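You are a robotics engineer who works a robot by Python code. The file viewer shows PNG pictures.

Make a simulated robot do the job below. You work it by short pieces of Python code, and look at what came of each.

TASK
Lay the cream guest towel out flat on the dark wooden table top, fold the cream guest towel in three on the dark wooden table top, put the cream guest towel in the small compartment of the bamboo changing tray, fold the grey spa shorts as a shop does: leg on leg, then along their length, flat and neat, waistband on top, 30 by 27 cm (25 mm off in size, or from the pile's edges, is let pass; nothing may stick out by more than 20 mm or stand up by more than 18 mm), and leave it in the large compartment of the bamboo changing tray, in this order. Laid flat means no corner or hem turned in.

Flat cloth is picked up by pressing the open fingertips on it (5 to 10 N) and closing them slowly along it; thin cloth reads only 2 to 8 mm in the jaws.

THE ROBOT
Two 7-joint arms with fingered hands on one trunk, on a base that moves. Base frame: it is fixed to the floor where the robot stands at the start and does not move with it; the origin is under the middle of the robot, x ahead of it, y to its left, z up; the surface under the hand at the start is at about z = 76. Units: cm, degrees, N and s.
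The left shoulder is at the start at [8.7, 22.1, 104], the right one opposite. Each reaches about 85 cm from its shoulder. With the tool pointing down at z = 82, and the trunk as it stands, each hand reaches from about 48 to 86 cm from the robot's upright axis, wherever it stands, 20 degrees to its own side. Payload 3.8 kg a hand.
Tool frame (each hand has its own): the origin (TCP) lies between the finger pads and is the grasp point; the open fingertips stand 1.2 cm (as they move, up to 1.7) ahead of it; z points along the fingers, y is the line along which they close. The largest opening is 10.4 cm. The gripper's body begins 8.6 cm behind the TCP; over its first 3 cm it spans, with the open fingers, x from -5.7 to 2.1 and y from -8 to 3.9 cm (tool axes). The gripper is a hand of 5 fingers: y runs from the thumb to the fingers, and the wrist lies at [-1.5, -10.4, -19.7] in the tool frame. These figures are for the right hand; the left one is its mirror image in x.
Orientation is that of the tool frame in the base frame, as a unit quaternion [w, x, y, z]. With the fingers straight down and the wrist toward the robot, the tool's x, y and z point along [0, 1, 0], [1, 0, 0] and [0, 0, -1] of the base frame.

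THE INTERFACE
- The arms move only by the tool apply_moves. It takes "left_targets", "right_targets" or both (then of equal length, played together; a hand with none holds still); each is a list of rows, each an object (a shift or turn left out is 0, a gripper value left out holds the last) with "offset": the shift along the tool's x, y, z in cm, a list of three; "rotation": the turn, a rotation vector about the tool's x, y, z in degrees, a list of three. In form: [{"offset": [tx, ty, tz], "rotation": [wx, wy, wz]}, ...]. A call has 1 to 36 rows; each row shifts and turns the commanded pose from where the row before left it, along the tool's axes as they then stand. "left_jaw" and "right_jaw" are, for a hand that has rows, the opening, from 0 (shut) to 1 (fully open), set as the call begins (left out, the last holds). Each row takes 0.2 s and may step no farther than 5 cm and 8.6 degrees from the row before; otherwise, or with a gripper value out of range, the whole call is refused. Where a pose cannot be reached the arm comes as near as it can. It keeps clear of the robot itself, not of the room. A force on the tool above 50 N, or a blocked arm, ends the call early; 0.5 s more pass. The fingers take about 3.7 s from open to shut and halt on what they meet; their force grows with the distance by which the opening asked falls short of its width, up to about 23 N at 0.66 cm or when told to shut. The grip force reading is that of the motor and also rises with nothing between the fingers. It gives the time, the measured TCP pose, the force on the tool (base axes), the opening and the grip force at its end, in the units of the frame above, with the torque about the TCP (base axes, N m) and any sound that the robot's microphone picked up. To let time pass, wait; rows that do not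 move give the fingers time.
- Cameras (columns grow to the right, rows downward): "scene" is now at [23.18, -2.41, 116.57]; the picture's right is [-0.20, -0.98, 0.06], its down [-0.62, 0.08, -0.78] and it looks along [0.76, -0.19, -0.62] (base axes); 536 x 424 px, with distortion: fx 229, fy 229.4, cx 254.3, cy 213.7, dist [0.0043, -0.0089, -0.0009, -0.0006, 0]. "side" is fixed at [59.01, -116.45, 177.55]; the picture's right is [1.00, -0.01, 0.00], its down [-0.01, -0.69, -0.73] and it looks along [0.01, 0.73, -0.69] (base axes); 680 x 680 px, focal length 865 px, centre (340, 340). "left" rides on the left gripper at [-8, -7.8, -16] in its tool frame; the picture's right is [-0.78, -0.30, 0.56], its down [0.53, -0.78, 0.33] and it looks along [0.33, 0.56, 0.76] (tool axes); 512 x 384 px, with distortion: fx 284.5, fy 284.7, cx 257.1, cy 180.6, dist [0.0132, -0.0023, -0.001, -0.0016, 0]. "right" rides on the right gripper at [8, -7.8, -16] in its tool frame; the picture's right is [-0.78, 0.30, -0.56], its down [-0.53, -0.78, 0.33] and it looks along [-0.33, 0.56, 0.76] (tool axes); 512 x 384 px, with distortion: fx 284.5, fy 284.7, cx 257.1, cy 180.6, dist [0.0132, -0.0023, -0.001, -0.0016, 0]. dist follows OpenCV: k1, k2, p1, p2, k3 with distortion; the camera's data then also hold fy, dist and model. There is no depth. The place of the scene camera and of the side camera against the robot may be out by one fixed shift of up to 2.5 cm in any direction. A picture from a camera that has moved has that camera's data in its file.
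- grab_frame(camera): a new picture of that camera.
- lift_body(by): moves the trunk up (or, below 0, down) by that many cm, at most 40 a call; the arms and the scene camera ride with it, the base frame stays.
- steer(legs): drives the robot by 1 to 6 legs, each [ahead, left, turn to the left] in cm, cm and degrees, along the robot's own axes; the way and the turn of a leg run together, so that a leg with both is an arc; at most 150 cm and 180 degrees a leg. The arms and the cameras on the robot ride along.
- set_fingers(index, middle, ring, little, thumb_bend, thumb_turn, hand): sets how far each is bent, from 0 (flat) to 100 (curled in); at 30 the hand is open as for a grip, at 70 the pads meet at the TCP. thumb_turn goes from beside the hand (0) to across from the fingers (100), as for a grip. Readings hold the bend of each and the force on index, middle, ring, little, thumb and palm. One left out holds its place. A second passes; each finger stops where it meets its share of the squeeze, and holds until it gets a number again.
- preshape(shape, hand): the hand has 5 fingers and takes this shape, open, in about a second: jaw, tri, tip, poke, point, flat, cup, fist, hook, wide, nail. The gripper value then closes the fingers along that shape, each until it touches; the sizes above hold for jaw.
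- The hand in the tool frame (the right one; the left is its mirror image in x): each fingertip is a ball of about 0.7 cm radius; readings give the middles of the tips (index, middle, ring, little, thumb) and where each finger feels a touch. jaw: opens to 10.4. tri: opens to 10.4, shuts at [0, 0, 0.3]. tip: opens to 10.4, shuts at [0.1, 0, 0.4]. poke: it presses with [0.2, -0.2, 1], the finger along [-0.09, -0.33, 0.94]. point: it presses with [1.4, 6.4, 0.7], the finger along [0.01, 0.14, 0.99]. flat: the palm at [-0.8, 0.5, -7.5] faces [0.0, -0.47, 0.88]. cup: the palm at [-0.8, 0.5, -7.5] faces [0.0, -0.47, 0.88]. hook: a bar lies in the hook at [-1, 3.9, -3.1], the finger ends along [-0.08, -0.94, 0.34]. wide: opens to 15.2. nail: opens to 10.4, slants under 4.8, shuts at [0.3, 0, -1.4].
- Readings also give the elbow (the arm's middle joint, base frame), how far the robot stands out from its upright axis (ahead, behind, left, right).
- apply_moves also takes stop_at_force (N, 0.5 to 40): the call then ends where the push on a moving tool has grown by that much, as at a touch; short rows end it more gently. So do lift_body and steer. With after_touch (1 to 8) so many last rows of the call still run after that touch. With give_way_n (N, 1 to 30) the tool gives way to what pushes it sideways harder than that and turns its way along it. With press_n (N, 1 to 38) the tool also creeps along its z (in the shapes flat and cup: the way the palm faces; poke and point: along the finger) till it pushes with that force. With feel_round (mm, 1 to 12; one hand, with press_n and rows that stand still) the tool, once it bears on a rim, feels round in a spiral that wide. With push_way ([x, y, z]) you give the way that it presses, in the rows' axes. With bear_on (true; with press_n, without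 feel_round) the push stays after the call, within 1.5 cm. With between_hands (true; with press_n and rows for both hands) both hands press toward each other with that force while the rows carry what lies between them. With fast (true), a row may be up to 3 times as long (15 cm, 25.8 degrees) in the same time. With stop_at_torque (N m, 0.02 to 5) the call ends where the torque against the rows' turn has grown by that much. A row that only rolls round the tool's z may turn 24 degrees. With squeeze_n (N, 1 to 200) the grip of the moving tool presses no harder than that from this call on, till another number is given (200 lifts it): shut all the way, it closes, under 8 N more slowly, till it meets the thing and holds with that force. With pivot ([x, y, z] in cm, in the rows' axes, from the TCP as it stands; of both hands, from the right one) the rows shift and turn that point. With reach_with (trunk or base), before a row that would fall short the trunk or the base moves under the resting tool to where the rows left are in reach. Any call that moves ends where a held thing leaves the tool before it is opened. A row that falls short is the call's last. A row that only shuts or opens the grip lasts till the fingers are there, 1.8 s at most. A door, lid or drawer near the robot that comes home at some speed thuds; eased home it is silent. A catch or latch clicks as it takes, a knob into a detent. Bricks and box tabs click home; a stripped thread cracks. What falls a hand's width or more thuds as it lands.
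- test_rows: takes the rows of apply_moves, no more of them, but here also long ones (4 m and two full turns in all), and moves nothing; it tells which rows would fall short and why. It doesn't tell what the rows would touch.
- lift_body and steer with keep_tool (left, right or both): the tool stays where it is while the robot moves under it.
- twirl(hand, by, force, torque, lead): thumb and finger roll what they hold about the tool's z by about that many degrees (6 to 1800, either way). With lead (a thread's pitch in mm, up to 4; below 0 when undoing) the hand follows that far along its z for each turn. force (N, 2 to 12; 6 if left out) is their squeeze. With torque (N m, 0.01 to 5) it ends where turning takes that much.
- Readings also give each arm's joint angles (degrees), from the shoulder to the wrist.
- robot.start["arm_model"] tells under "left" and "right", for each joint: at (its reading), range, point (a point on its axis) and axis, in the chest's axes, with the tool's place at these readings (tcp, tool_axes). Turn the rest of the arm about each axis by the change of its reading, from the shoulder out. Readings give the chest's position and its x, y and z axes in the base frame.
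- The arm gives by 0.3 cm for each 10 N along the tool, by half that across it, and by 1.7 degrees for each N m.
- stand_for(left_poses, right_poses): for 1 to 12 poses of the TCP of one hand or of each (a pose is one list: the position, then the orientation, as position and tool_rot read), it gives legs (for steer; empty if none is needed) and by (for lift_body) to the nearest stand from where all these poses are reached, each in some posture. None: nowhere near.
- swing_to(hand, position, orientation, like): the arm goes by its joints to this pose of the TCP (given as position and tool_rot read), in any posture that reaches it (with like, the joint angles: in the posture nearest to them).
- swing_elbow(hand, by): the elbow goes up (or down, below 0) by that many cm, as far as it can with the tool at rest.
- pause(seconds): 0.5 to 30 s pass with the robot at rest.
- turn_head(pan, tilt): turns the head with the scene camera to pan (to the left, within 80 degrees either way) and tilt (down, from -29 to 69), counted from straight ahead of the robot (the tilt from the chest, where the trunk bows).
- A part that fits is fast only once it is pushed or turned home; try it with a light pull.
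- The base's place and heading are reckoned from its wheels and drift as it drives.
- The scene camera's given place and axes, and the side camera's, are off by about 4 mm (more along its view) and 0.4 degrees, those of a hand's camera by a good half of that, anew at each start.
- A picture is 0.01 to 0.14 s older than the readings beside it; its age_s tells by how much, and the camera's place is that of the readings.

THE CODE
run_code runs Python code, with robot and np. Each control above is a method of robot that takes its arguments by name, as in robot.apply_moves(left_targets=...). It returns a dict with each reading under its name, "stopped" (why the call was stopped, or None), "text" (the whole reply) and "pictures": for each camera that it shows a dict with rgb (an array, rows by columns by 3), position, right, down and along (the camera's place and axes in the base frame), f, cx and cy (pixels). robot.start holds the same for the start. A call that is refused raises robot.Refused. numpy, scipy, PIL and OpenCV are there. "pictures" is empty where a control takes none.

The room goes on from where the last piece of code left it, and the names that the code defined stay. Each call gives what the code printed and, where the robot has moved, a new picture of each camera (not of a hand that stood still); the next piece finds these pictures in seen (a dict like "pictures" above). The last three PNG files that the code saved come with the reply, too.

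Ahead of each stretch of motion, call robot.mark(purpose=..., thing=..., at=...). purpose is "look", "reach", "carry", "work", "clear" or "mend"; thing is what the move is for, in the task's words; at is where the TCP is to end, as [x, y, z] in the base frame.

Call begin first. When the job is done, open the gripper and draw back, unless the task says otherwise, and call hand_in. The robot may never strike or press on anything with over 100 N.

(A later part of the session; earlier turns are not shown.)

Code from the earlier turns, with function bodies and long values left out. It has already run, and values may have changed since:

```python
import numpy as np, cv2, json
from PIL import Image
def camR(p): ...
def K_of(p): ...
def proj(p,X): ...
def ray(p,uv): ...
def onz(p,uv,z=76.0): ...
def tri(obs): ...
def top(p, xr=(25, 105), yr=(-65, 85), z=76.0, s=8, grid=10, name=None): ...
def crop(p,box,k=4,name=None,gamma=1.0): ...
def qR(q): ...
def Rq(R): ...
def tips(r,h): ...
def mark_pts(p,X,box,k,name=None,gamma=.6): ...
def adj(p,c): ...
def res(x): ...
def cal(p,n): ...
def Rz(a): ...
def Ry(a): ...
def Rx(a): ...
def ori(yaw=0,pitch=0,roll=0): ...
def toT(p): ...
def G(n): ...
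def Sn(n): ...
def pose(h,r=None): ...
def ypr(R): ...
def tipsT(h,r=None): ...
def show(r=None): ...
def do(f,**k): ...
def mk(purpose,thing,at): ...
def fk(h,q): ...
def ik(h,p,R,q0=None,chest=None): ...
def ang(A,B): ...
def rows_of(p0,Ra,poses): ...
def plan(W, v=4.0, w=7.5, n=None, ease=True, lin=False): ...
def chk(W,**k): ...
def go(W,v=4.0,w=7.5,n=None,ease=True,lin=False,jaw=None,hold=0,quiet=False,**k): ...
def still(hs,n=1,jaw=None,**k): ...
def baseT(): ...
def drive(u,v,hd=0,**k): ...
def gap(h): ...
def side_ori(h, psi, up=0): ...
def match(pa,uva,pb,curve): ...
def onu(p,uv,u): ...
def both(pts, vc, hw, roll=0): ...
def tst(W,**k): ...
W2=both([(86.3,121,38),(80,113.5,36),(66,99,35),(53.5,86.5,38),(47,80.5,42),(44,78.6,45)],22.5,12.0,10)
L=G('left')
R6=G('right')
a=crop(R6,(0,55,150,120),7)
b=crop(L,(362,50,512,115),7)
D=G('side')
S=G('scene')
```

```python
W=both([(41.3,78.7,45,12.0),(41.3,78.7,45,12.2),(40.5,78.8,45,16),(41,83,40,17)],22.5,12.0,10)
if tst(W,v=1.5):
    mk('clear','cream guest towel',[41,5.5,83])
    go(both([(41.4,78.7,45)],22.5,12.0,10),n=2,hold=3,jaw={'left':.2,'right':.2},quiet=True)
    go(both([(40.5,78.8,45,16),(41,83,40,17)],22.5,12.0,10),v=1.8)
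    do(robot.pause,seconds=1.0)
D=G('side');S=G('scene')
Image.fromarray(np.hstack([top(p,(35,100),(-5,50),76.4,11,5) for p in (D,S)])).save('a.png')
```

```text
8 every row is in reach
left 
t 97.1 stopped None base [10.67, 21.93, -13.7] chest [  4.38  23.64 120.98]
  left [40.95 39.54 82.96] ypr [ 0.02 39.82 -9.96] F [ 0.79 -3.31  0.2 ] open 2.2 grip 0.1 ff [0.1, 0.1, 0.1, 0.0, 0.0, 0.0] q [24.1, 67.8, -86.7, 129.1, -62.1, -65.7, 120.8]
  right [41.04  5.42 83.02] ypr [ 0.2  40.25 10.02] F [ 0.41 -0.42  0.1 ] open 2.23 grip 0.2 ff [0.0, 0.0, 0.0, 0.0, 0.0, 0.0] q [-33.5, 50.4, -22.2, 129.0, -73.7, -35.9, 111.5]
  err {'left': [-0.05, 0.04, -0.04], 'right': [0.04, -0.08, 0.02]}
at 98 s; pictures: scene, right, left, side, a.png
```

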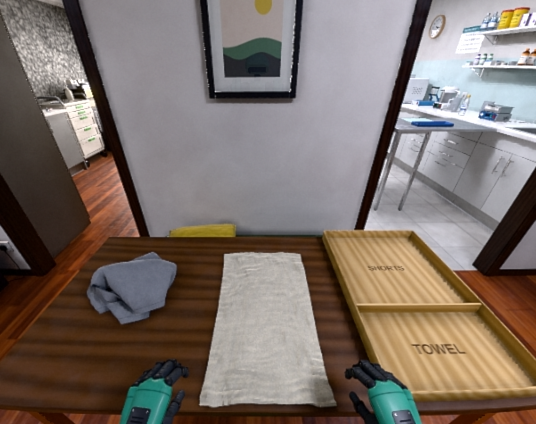

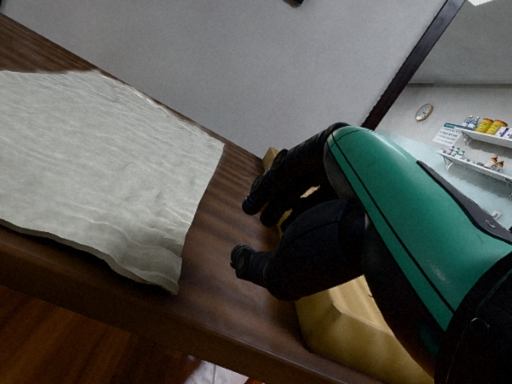

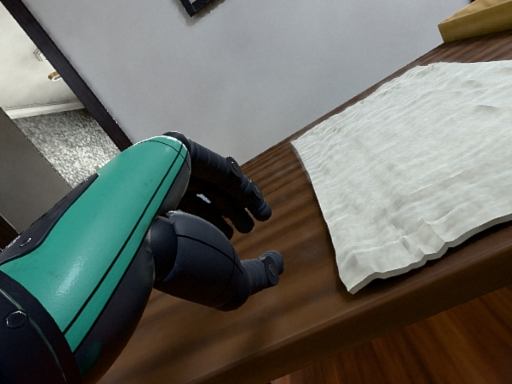

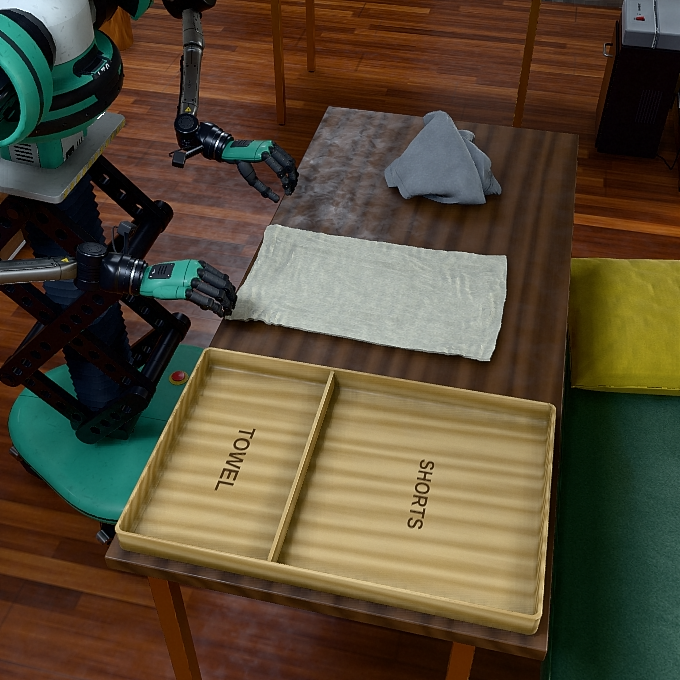

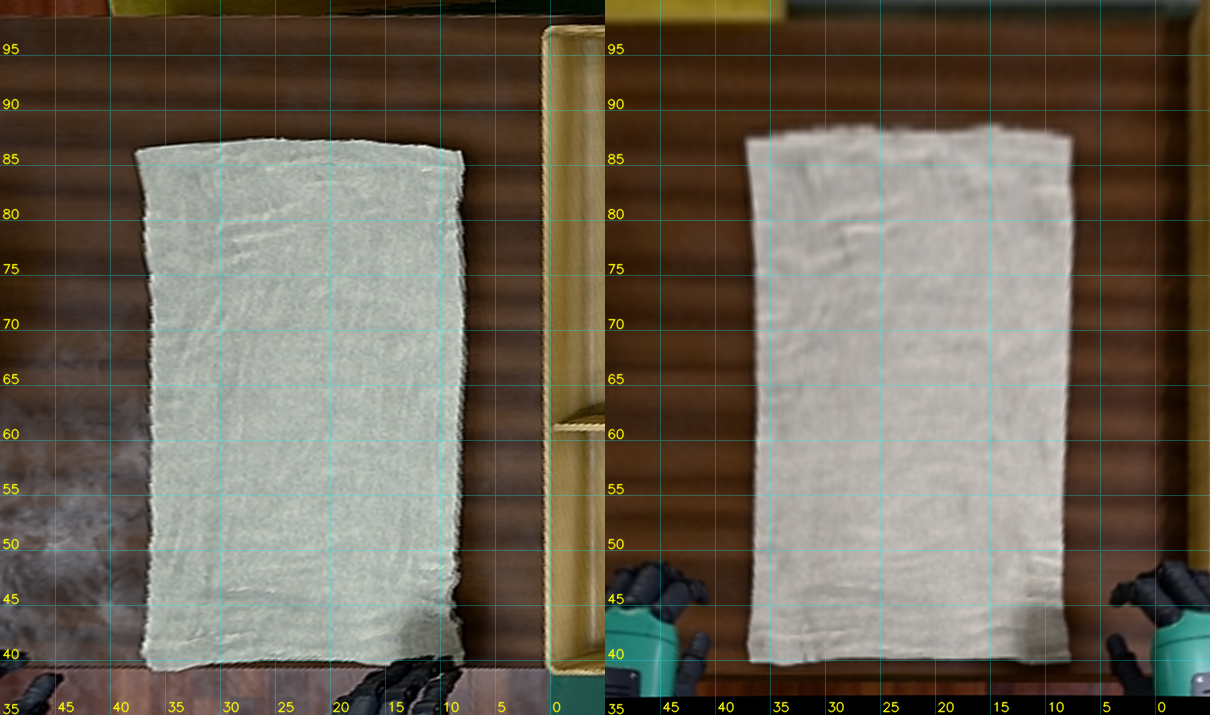

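```python
W=both([(52,94,25,15),(72,101,5,11.9)],22.6,11.9,0)
if tst(W):
    mk('reach','cream guest towel',[85,10.7,80])
    go(W,jaw={'left':.36,'right':.36},quiet=True)
    do(robot.lift_body,by=-15); show()
    W=both([(84.5,82.5,3)],22.6,11.9,0)
    if tst(W): go(W,v=3)
print(tipsT('left'),tipsT('right'))
L=G('left');R6=G('right');D=G('side');S=G('scene')
Image.fromarray(np.vstack([np.hstack([top(L,(72,97),(22,47),76.5,22,5),top(R6,(72,97),(-2,23),76.5,22,5)]),top(D,(72,97),(-2,48),76.5,22,5)])).save('a.png')
```

```text
12 every row is in reach
left 
t 103.5 stopped None base [10.67, 21.93, -13.7] chest [  9.83  23.65 105.03]
  left [71.99 34.55 86.2 ] ypr [-0.07  5.   -0.14] F [ 0.09 -0.39  0.2 ] open 3.68 grip 0.0 ff [0.0, 0.0, 0.0, 0.0, 0.1, 0.0] q [68.4, 19.7, -36.5, 92.5, 22.3, -89.3, 35.0]
  right [72.03 10.7  86.23] ypr [-0.25  5.12  0.21] F [ 0.17  0.14 -0.3 ] open 3.68 grip 0.0 ff [0.1, 0.1, 0.0, 0.1, 0.0, 0.0] q [61.4, 12.2, -23.3, 93.8, 12.5, -92.2, 23.9]
6 every row is in reach
left 
t 105.4 stopped None base [10.67, 21.93, -13.7] chest [  9.94  23.67 105.06]
  left [84.61 34.53 82.34] ypr [0.17 3.08 0.2 ] F [ 0.14 -0.58  0.2 ] open 3.68 grip 0.0 ff [0.0, 0.0, 0.0, 0.0, 0.1, 0.0] q [86.5, 3.5, -37.9, 40.2, 22.8, -65.4, 22.5]
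  right [84.53 10.69 82.21] ypr [ 0.18  2.77 -0.  ] F [ 0.19 -0.37  0.1 ] open 3.68 grip 0.0 ff [0.0, 0.1, 0.1, 0.1, 0.0, 0.0] q [83.8, 4.5, -30.9, 42.9, 19.2, -67.0, 18.3]
  err {'left': [0.11, 0.03, -0.16], 'right': [0.03, -0.01, -0.29]}
[[87.26 34.   82.05]
 [87.17 35.63 82.06]
 [87.2  37.27 82.55]
 [87.35 38.93 83.74]
 [82.09 34.45 81.9 ]] [[87.19 11.36 81.89]
 [86.99  9.62 81.91]
 [87.12  7.84 82.33]
 [87.23  6.51 83.58]
 [81.92 10.69 81.76]]
at 105 s; pictures: scene, right, left, side, a.png
```

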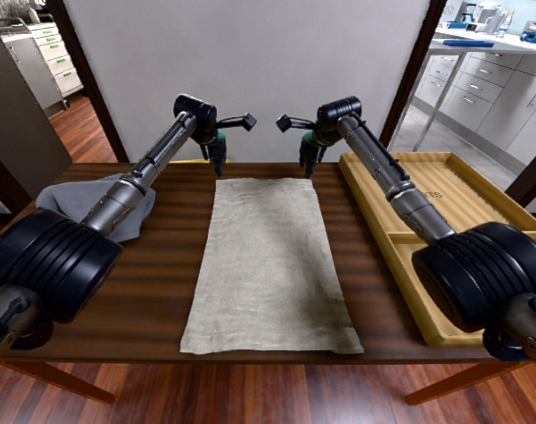

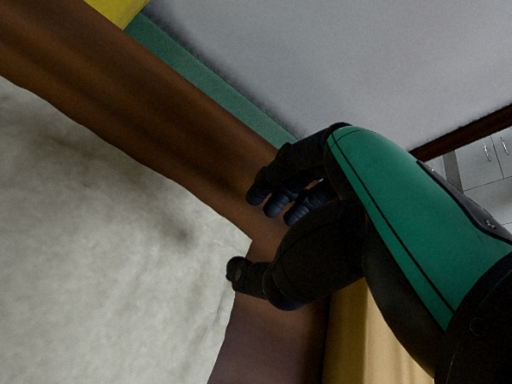

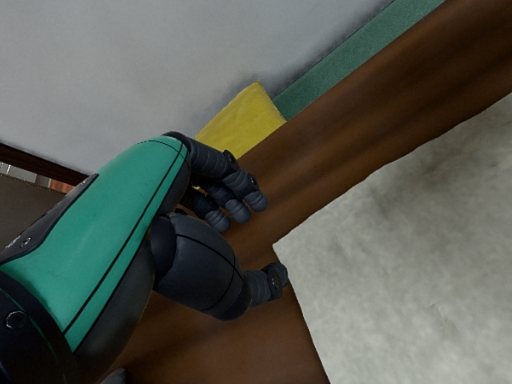

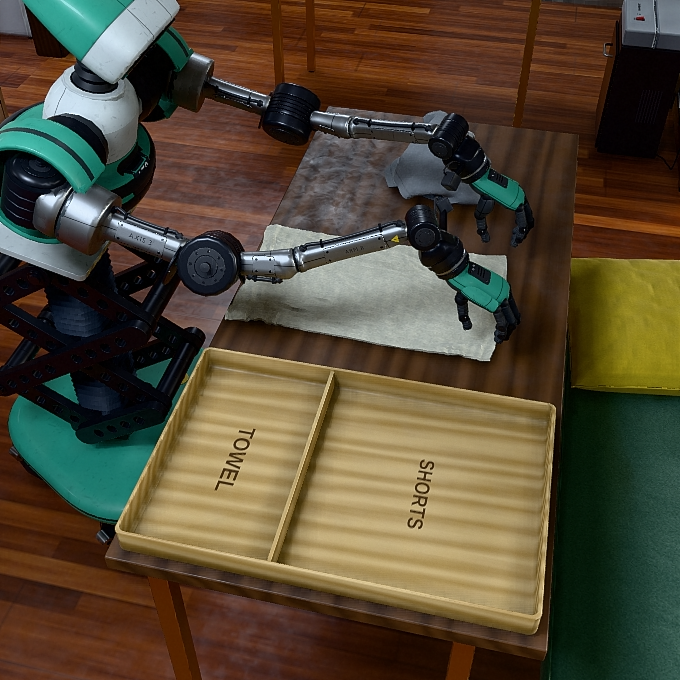

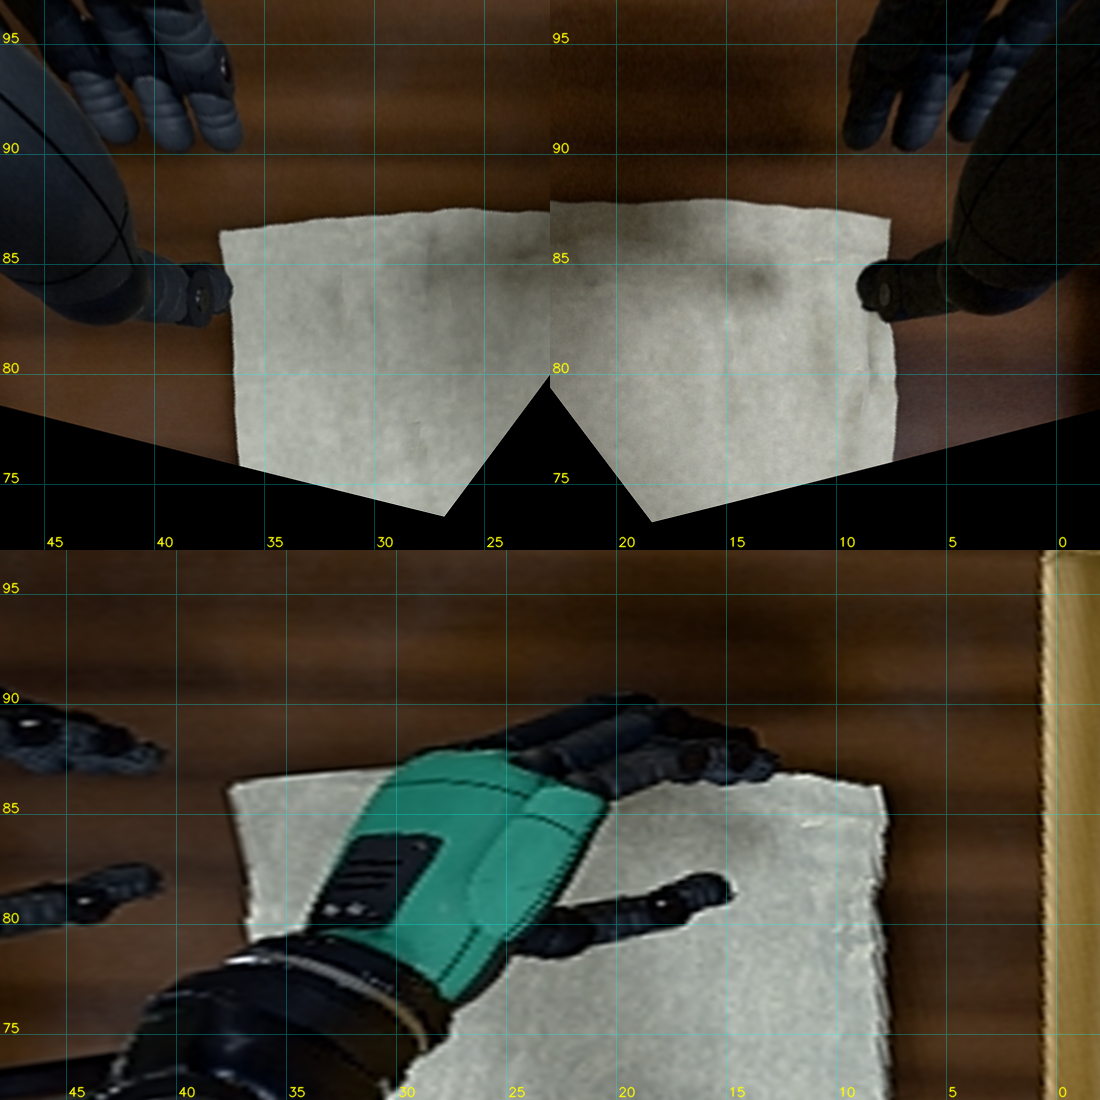

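```python
W={'left':[([85.3,34.0,78.0],ori(0,2))],'right':[([85.9,10.6,78.0],ori(0,2))]}
if tst(W,v=2):
    mk('reach','cream guest towel',[85.9,10.6,77.2])
    go(W,v=2,quiet=True)
    still(['left','right'],3,press_n=6); show(); print(tipsT('left'),tipsT('right'))
    L=G('left');R6=G('right')
    Image.fromarray(np.hstack([crop(L,(180,150,340,320),4,None,.8),crop(R6,(172,150,332,320),4,None,.8)])).save('a.png')
```

```text
5 every row is in reach
left 
t 108.0 stopped None base [10.67, 21.93, -13.7] chest [  9.79  23.66 105.08]
  left [85.25 34.02 77.42] ypr [0.01 2.09 0.25] F [-0.42 -0.82  3.6 ] open 3.71 grip 0.2 ff [0.1, 0.0, 0.0, 0.0, 0.0, 0.0] q [88.1, -1.6, -37.8, 25.5, 22.6, -55.9, 20.2]
  right [85.85 10.58 77.67] ypr [0.17 2.2  0.01] F [-0.29  0.34  4.8 ] open 3.86 grip 0.0 ff [0.0, 0.0, 0.1, 0.0, 0.0, 0.0] q [87.6, -0.1, -30.6, 25.2, 19.4, -55.7, 15.2]
[[87.9  33.49 77.08]
 [87.82 35.12 77.1 ]
 [87.86 36.76 77.59]
 [88.04 38.42 78.77]
 [82.73 33.95 77.03]] [[88.5  11.25 77.32]
 [88.31  9.51 77.34]
 [88.44  7.73 77.76]
 [88.56  6.4  79.01]
 [83.24 10.59 77.25]]
at 108 s; pictures: scene, right, left, side, a.png
```

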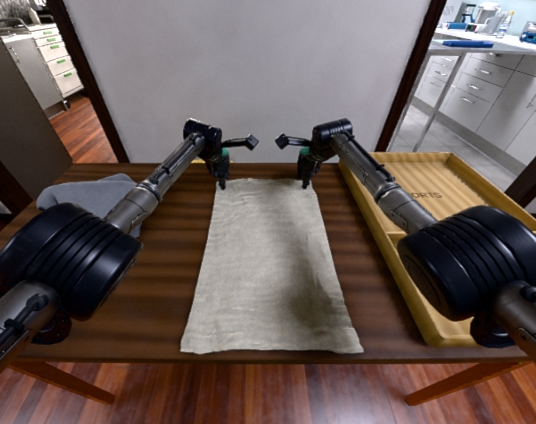

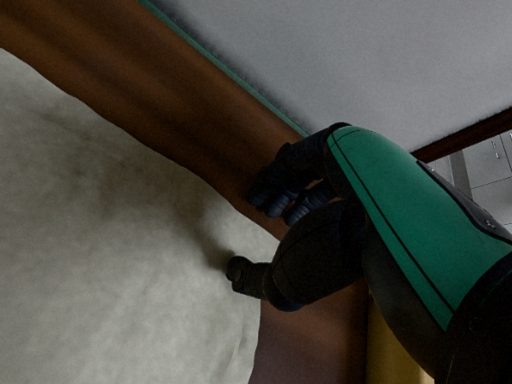

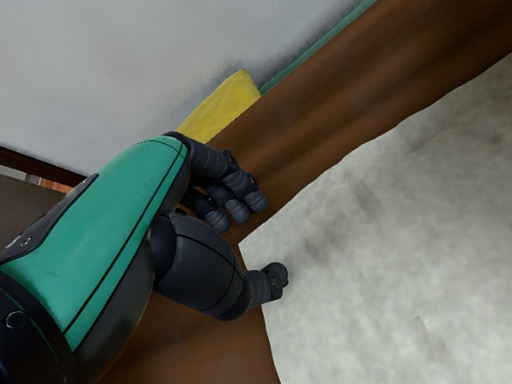

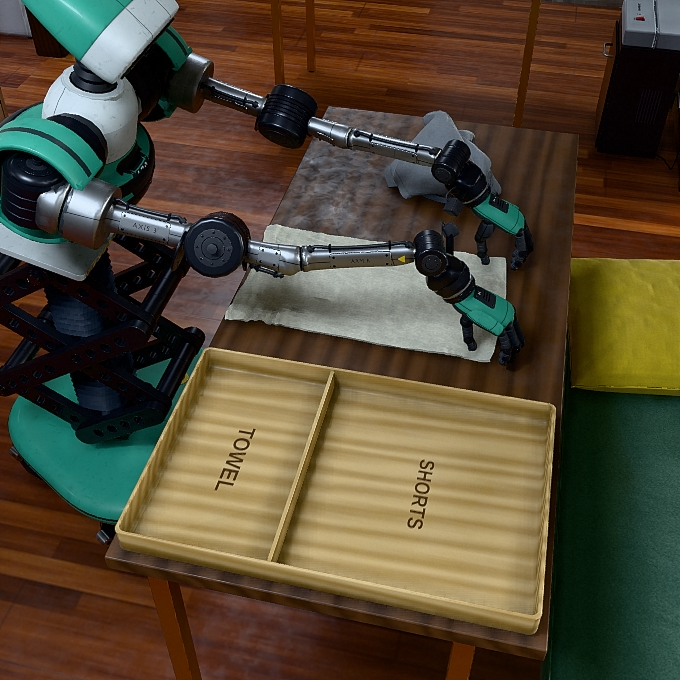

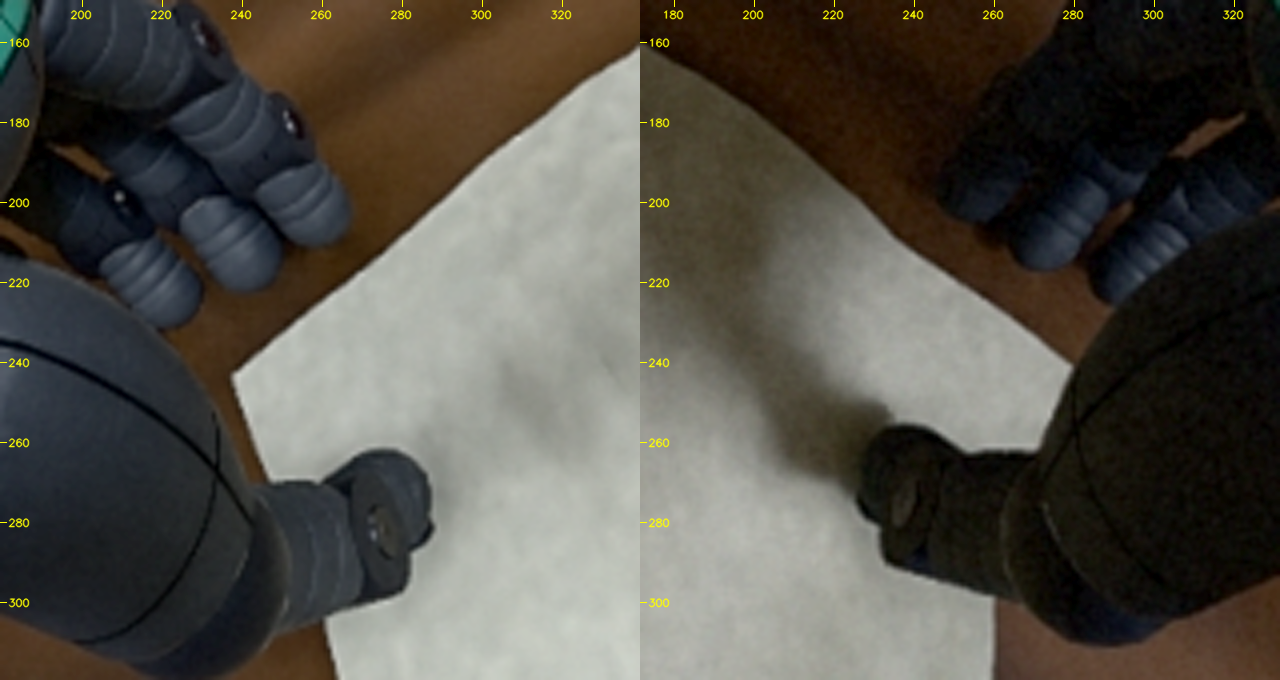

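```python
still(['left','right'],9,jaw={'left':0,'right':0},press_n=7); show(); print(gap('left'),gap('right')); print(tipsT('left'),tipsT('right'))
L=G('left');R6=G('right')
Image.fromarray(np.hstack([crop(L,(180,150,340,320),4,None,.8),crop(R6,(172,150,332,320),4,None,.8)])).save('a.png')
```

```text
t 111.9 stopped None base [10.67, 21.93, -13.7] chest [  9.7   23.66 105.08]
  left [85.25 34.03 77.44] ypr [0.01 2.34 0.2 ] F [0.01 1.24 6.5 ] open 0.0 grip 22.6 ff [0.0, 0.0, 0.0, 0.0, 0.0, 0.1] q [88.0, -1.5, -37.8, 25.7, 22.4, -55.6, 20.3]
  right [85.84 10.63 77.72] ypr [ 0.34  2.54 -0.11] F [-1.84 -0.03  6.8 ] open 0.0 grip 22.9 ff [0.0, 0.0, 0.0, 0.0, 0.0, 0.1] q [87.6, -0.2, -30.6, 25.1, 19.3, -55.4, 15.2]
[1.46 1.01 1.05] [1.43 1.26 0.98]
[[85.7  33.28 76.93]
 [85.25 35.31 76.92]
 [85.28 36.76 77.32]
 [85.34 38.3  78.68]
 [84.23 33.95 77.09]] [[86.27 11.13 77.36]
 [86.11  9.47 77.31]
 [85.83  7.77 77.63]
 [86.06  6.29 78.92]
 [84.85 10.56 77.27]]
at 112 s; pictures: scene, right, left, side, a.png
```

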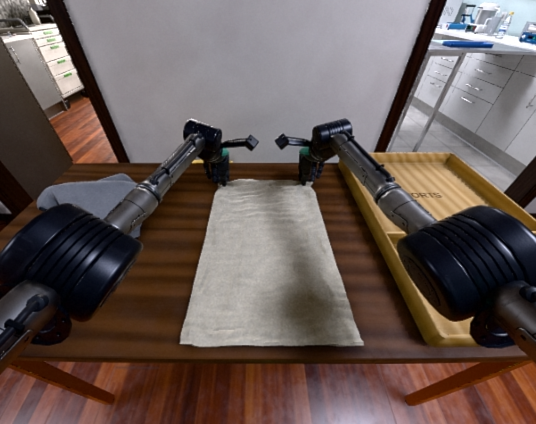

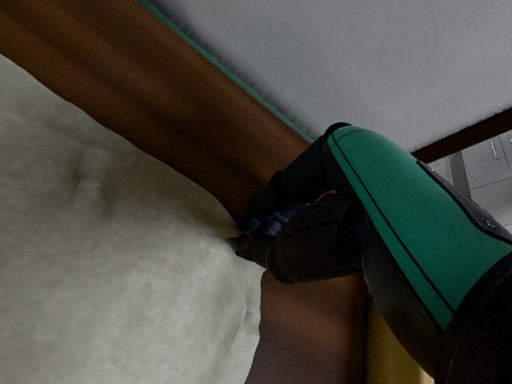

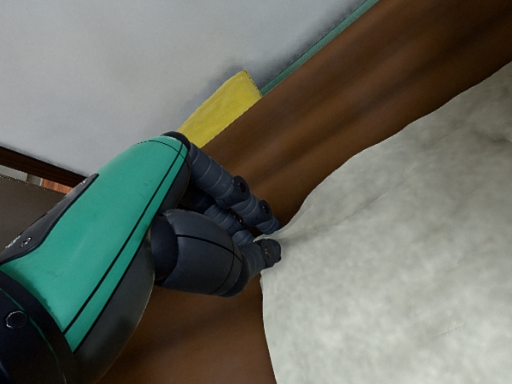

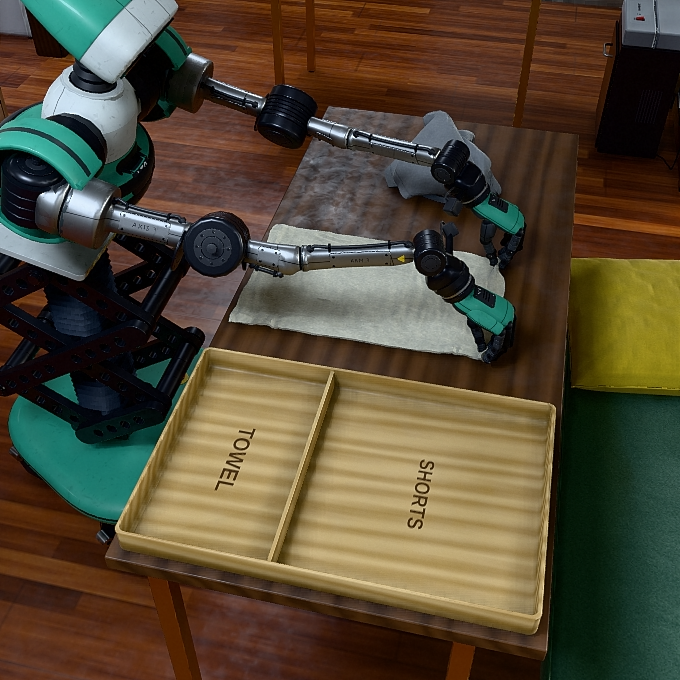

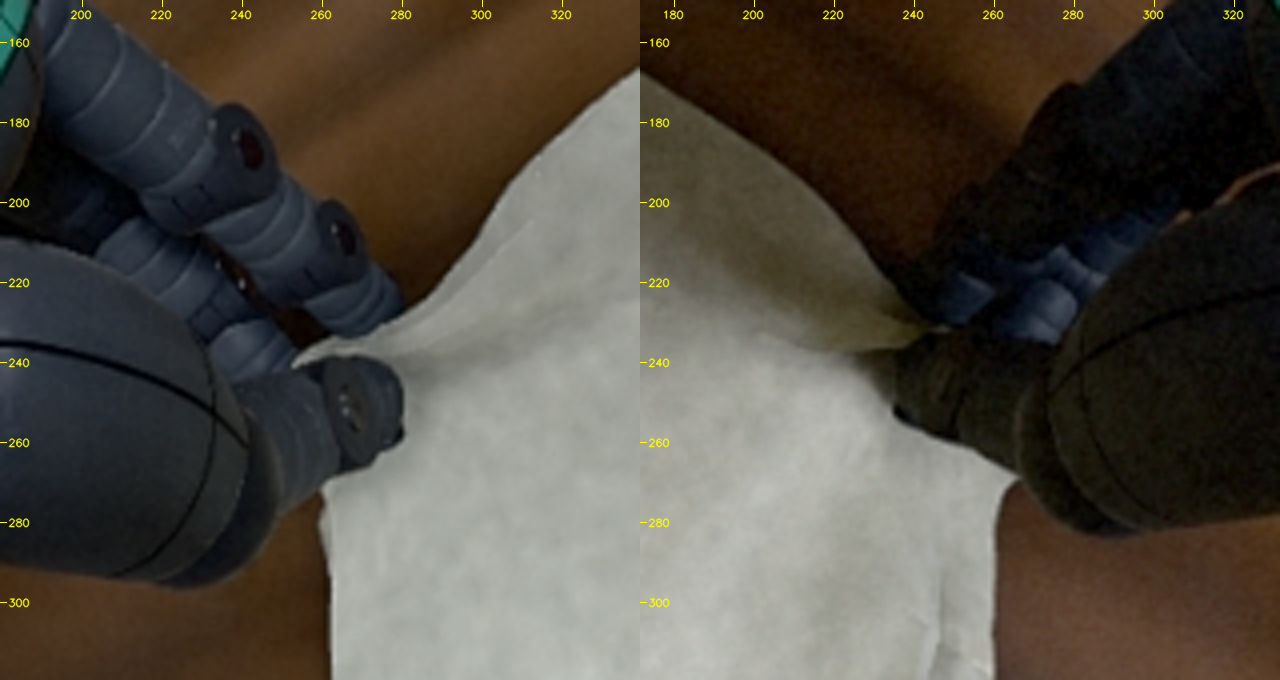

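```python
S=G('scene');D=G('side')
print(onz(S,[(180,345),(270,345),(363,345)],76.5),onz(D,[(229,321),(275,224)],76.5))
def bothd(pts,l,r):
    # pts: (u,z,pitch); l,r: (du,v) of each hand
    return {'left':[([u+l[0],l[1],z],ori(0,p)) for u,z,p in pts],'right':[([u+r[0],r[1],z],ori(0,p)) for u,z,p in pts]}
W=bothd([(84.3,81,3),(79.5,86,6),(72.5,88,10),(66,85.7,14),(62,81.8,16),(60.6,79.3,16)],(-.1,34.1),(.1,10.5))
if tst(W,v=2.6):
    mk('work','cream guest towel',[60.7,10.5,79.3])
    go(W,v=2.6); print(gap('left'),gap('right'))
D=G('side');S=G('scene')
Image.fromarray(np.hstack([top(p,(35,85),(-2,48),77,12,5) for p in (D,S)])).save('a.png')
```

```text
[[40.47 37.12 76.5 ]
 [40.53 22.59 76.5 ]
 [40.57  7.54 76.5 ]] [[40.68  7.27 76.5 ]
 [40.48 36.87 76.5 ]]
15 every row is in reach
left 
t 115.4 stopped None base [10.67, 21.93, -13.7] chest [  9.92  23.64 105.07]
  left [60.49 34.08 78.88] ypr [ 0.12 15.35 -0.41] F [ 0.67 -1.49  0.7 ] open 0.0 grip 23.2 ff [0.0, 0.0, 0.0, 0.1, 0.0, 0.0] q [42.3, 32.6, -40.1, 124.6, 5.3, -83.9, 49.4]
  right [60.71 10.56 78.98] ypr [-0.36 15.63  0.02] F [ 0.26 -0.25 -0.1 ] open 0.0 grip 23.3 ff [0.1, 0.1, 0.0, 0.1, 0.0, 0.1] q [36.2, 31.9, -32.1, 125.9, 5.2, -82.4, 43.3]
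  err {'left': [-0.01, -0.02, -0.42], 'right': [0.01, 0.06, -0.32]}
[1.55 0.91 0.95] [1.26 1.01 0.78]
at 115 s; pictures: scene, right, left, side, a.png
```

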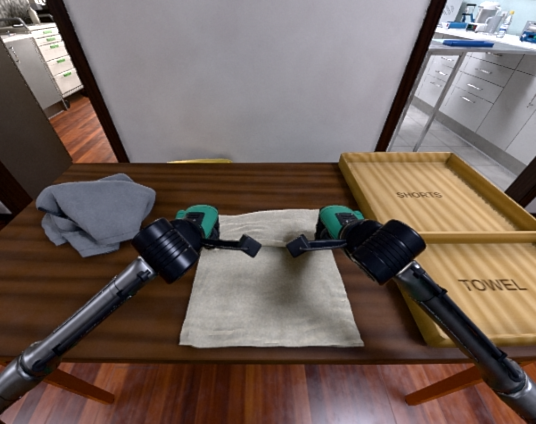

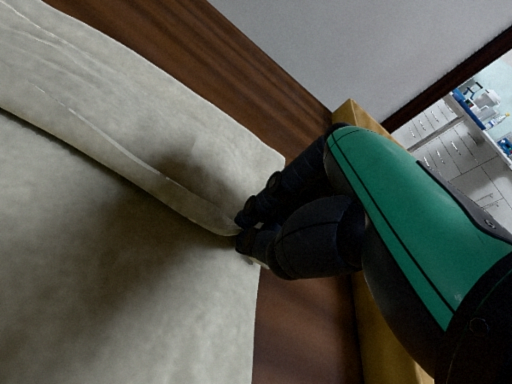

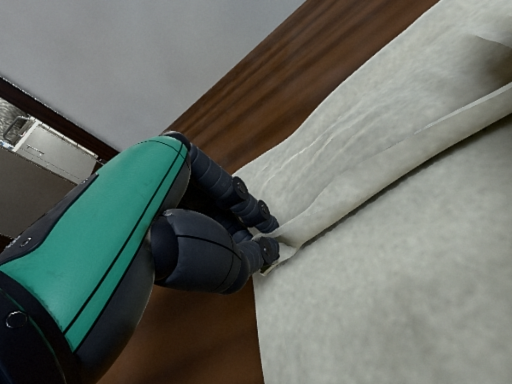

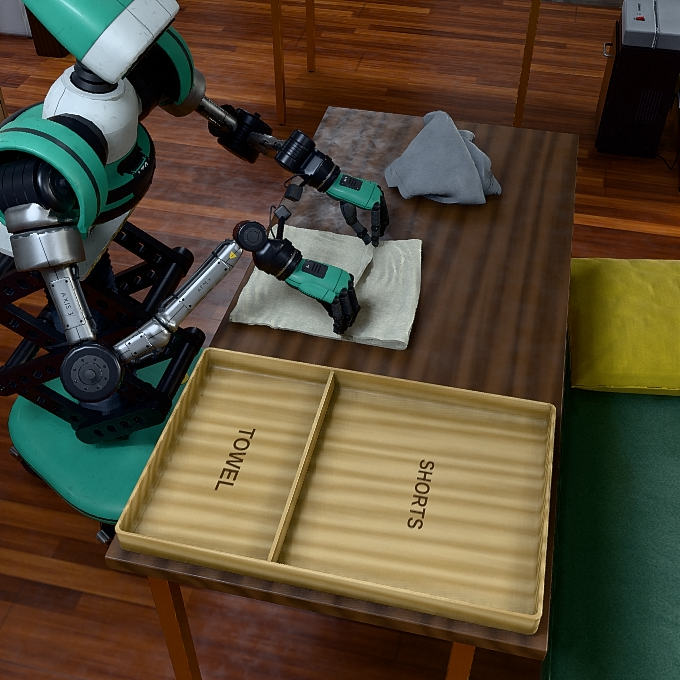

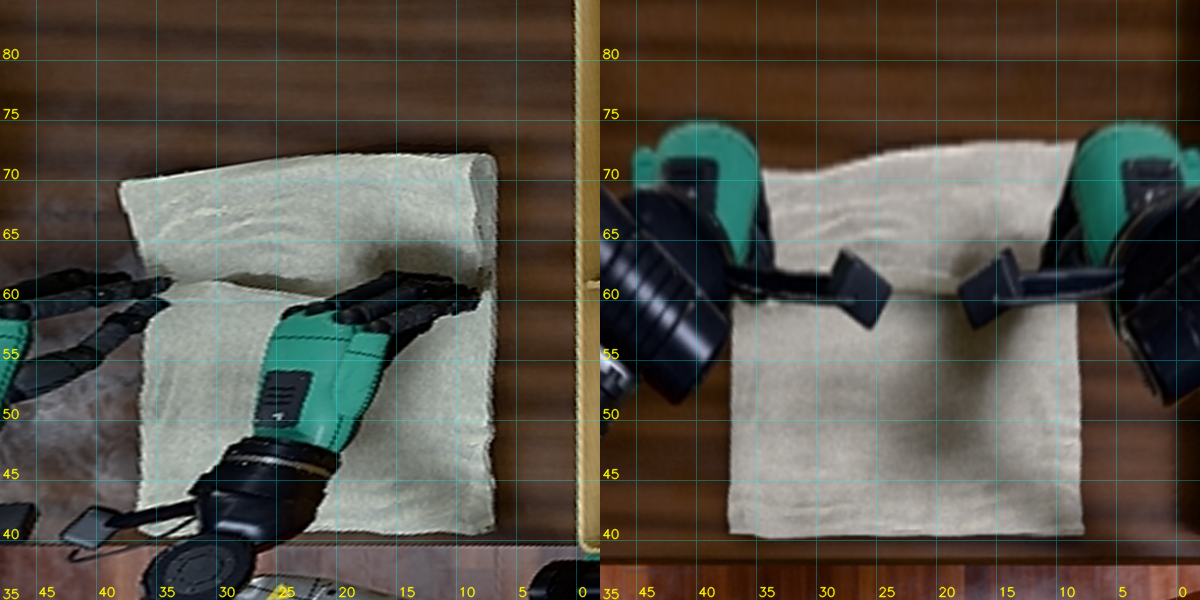

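```python
L=G('left');R6=G('right');D=G('side')
crop(L,(215,0,512,300),3,'a.png',1.3); crop(R6,(0,0,297,300),3,'b.png',1.1); crop(D,(330,215,440,360),7,'c.png',1.2)
```

```text
at 115 s; pictures: a.png, b.png, c.png
```

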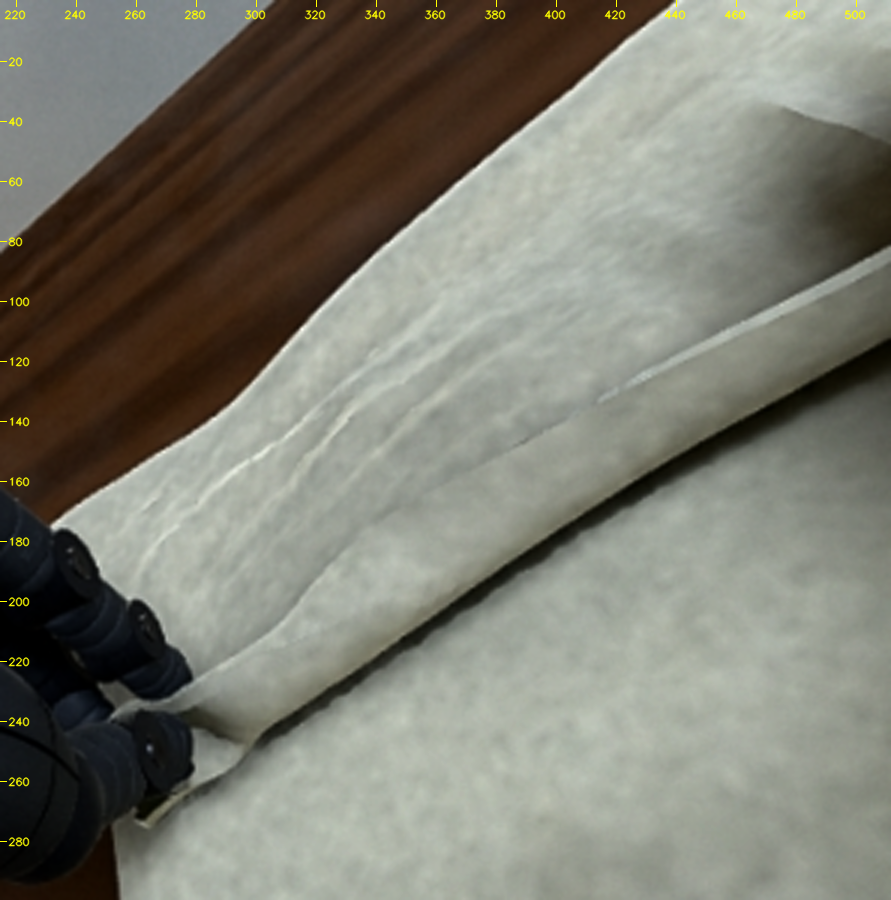

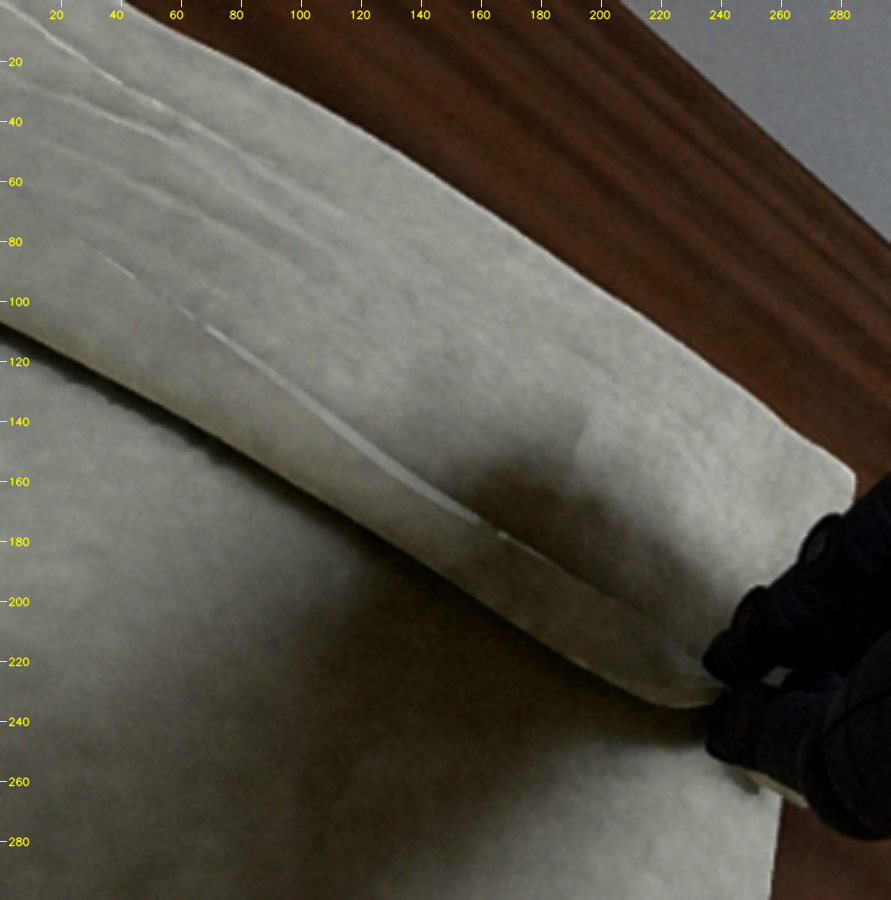

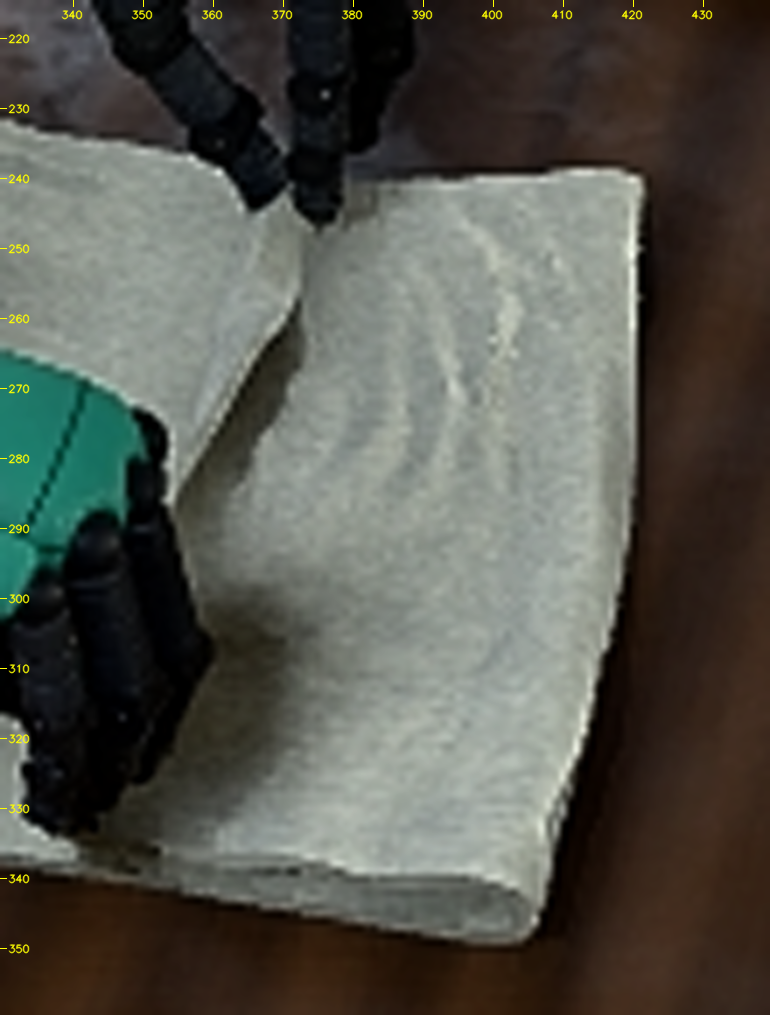

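```python
mk('work','cream guest towel',[63.3,34.1,79.3])
go({'left':[([62.5,34.2,81],ori(0,12)),([64.2,34.2,80.6],ori(0,8)),([63.2,34.2,79.2],ori(0,8))],
    'right':[([60.8,10.5,79.8],ori(0,12)),([61,10.5,79.6],ori(0,8)),([60.9,10.5,79.2],ori(0,8))]},v=1.5,quiet=True)
D=G('side'); a=crop(D,(330,215,440,360),6,None,1.2)
mk('clear','cream guest towel',[58,10.5,84])
still(['left','right'],4,jaw={'left':.33,'right':.33})
D=G('side'); b=crop(D,(330,215,440,360),6,None,1.2)
Image.fromarray(np.hstack([a,b])).save('a.png'); show()
```

```text
t 118.9 stopped None base [10.67, 21.93, -13.7] chest [  9.92  23.65 105.06]
  left [63.28 34.18 79.25] ypr [-0.11  8.22  0.25] F [ 0.36 -0.63  0.3 ] open 3.45 grip 0.0 ff [0.0, 0.0, 0.0, 0.1, 0.0, 0.0] q [49.3, 27.7, -38.3, 115.1, 13.4, -88.2, 43.7]
  right [60.99 10.53 79.15] ypr [ 0.07  7.6  -0.  ] F [ 0.05 -0.19  0.5 ] open 3.48 grip 0.0 ff [0.0, 0.0, 0.0, 0.0, 0.0, 0.1] q [41.6, 29.1, -30.7, 121.4, 13.2, -89.7, 39.5]
at 119 s; pictures: scene, right, left, side, a.png
```

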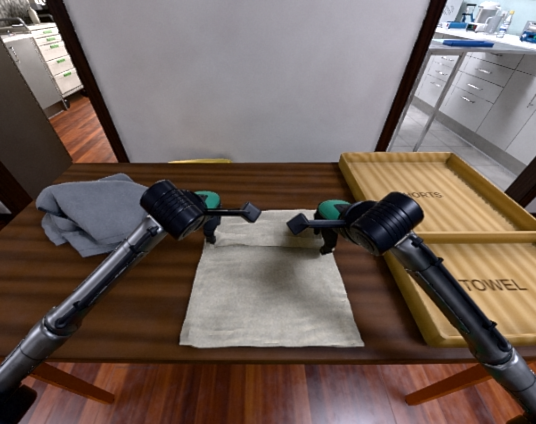

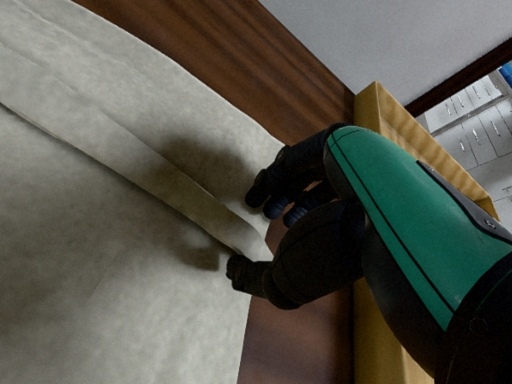

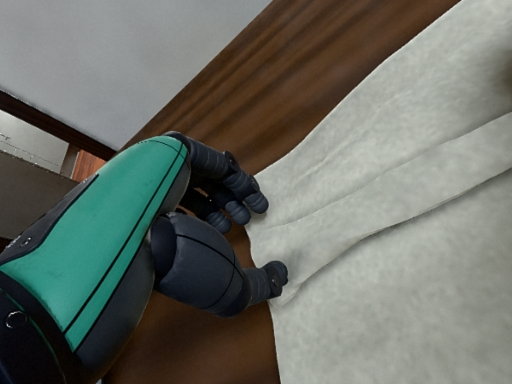

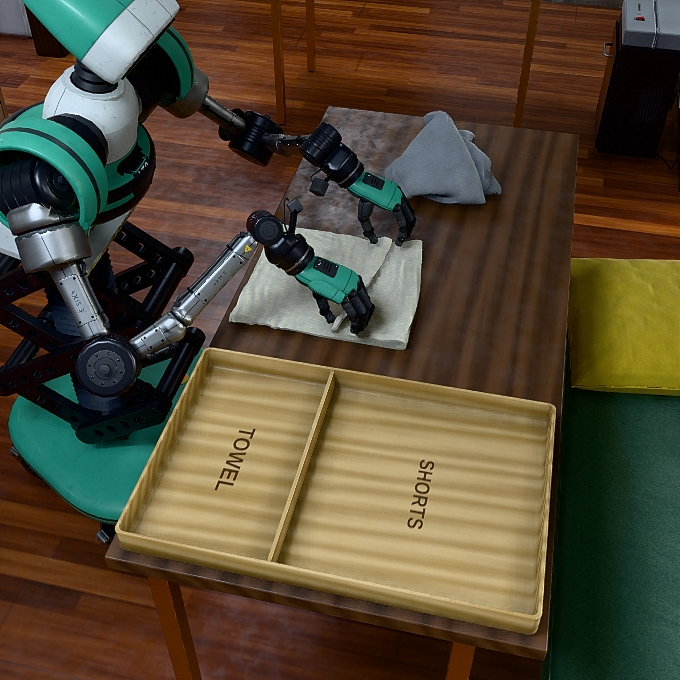

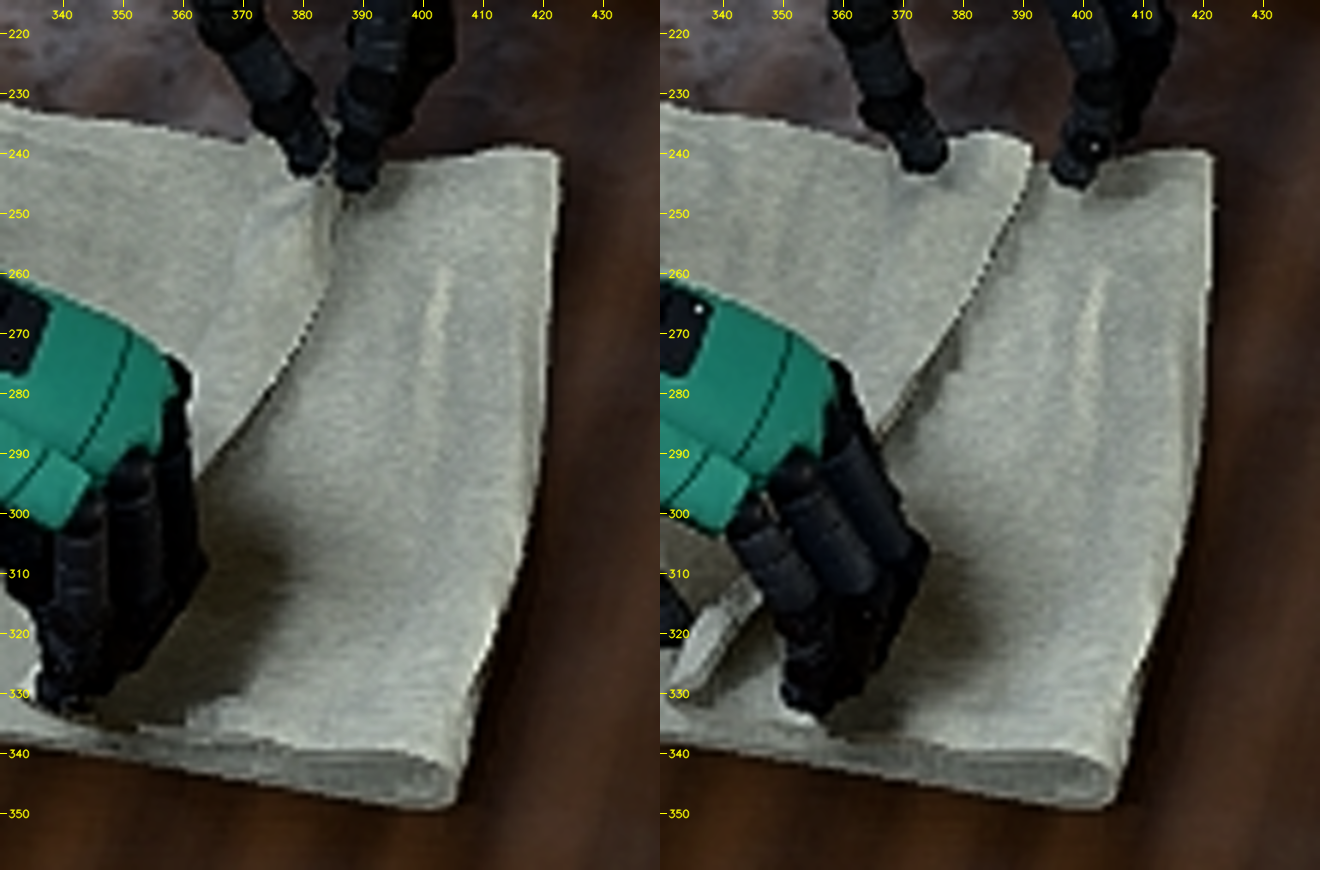

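```python
L=G('left');R6=G('right');D=G('side')
print(tipsT('left'),tipsT('right'))
def enh(im,lo=2,hi=99.8):
    g=im.astype(float); m=g.mean(2)>70
    a,b=np.percentile(g.mean(2)[m],[lo,hi]); return np.clip((g-a*.85)/(b-a*.85)*255,0,255).astype(np.uint8)
a=enh(crop(L,(220,130,400,320),5)); b=crop(R6,(130,130,310,320),5,None,.7)
Image.fromarray(np.hstack([a,b])).save('a.png')
mark_pts(D,tipsT('right'),(305,285,385,350),12,'b.png',1)
```

```text
[[65.77 33.57 79.19]
 [65.74 35.28 79.21]
 [65.77 36.99 79.58]
 [65.84 38.36 81.01]
 [60.82 34.13 78.6 ]] [[63.4  11.15 79.1 ]
 [63.43  9.43 79.14]
 [63.44  7.68 79.35]
 [63.5   6.41 80.7 ]
 [58.55 10.57 78.48]]
at 119 s; pictures: a.png, b.png
```

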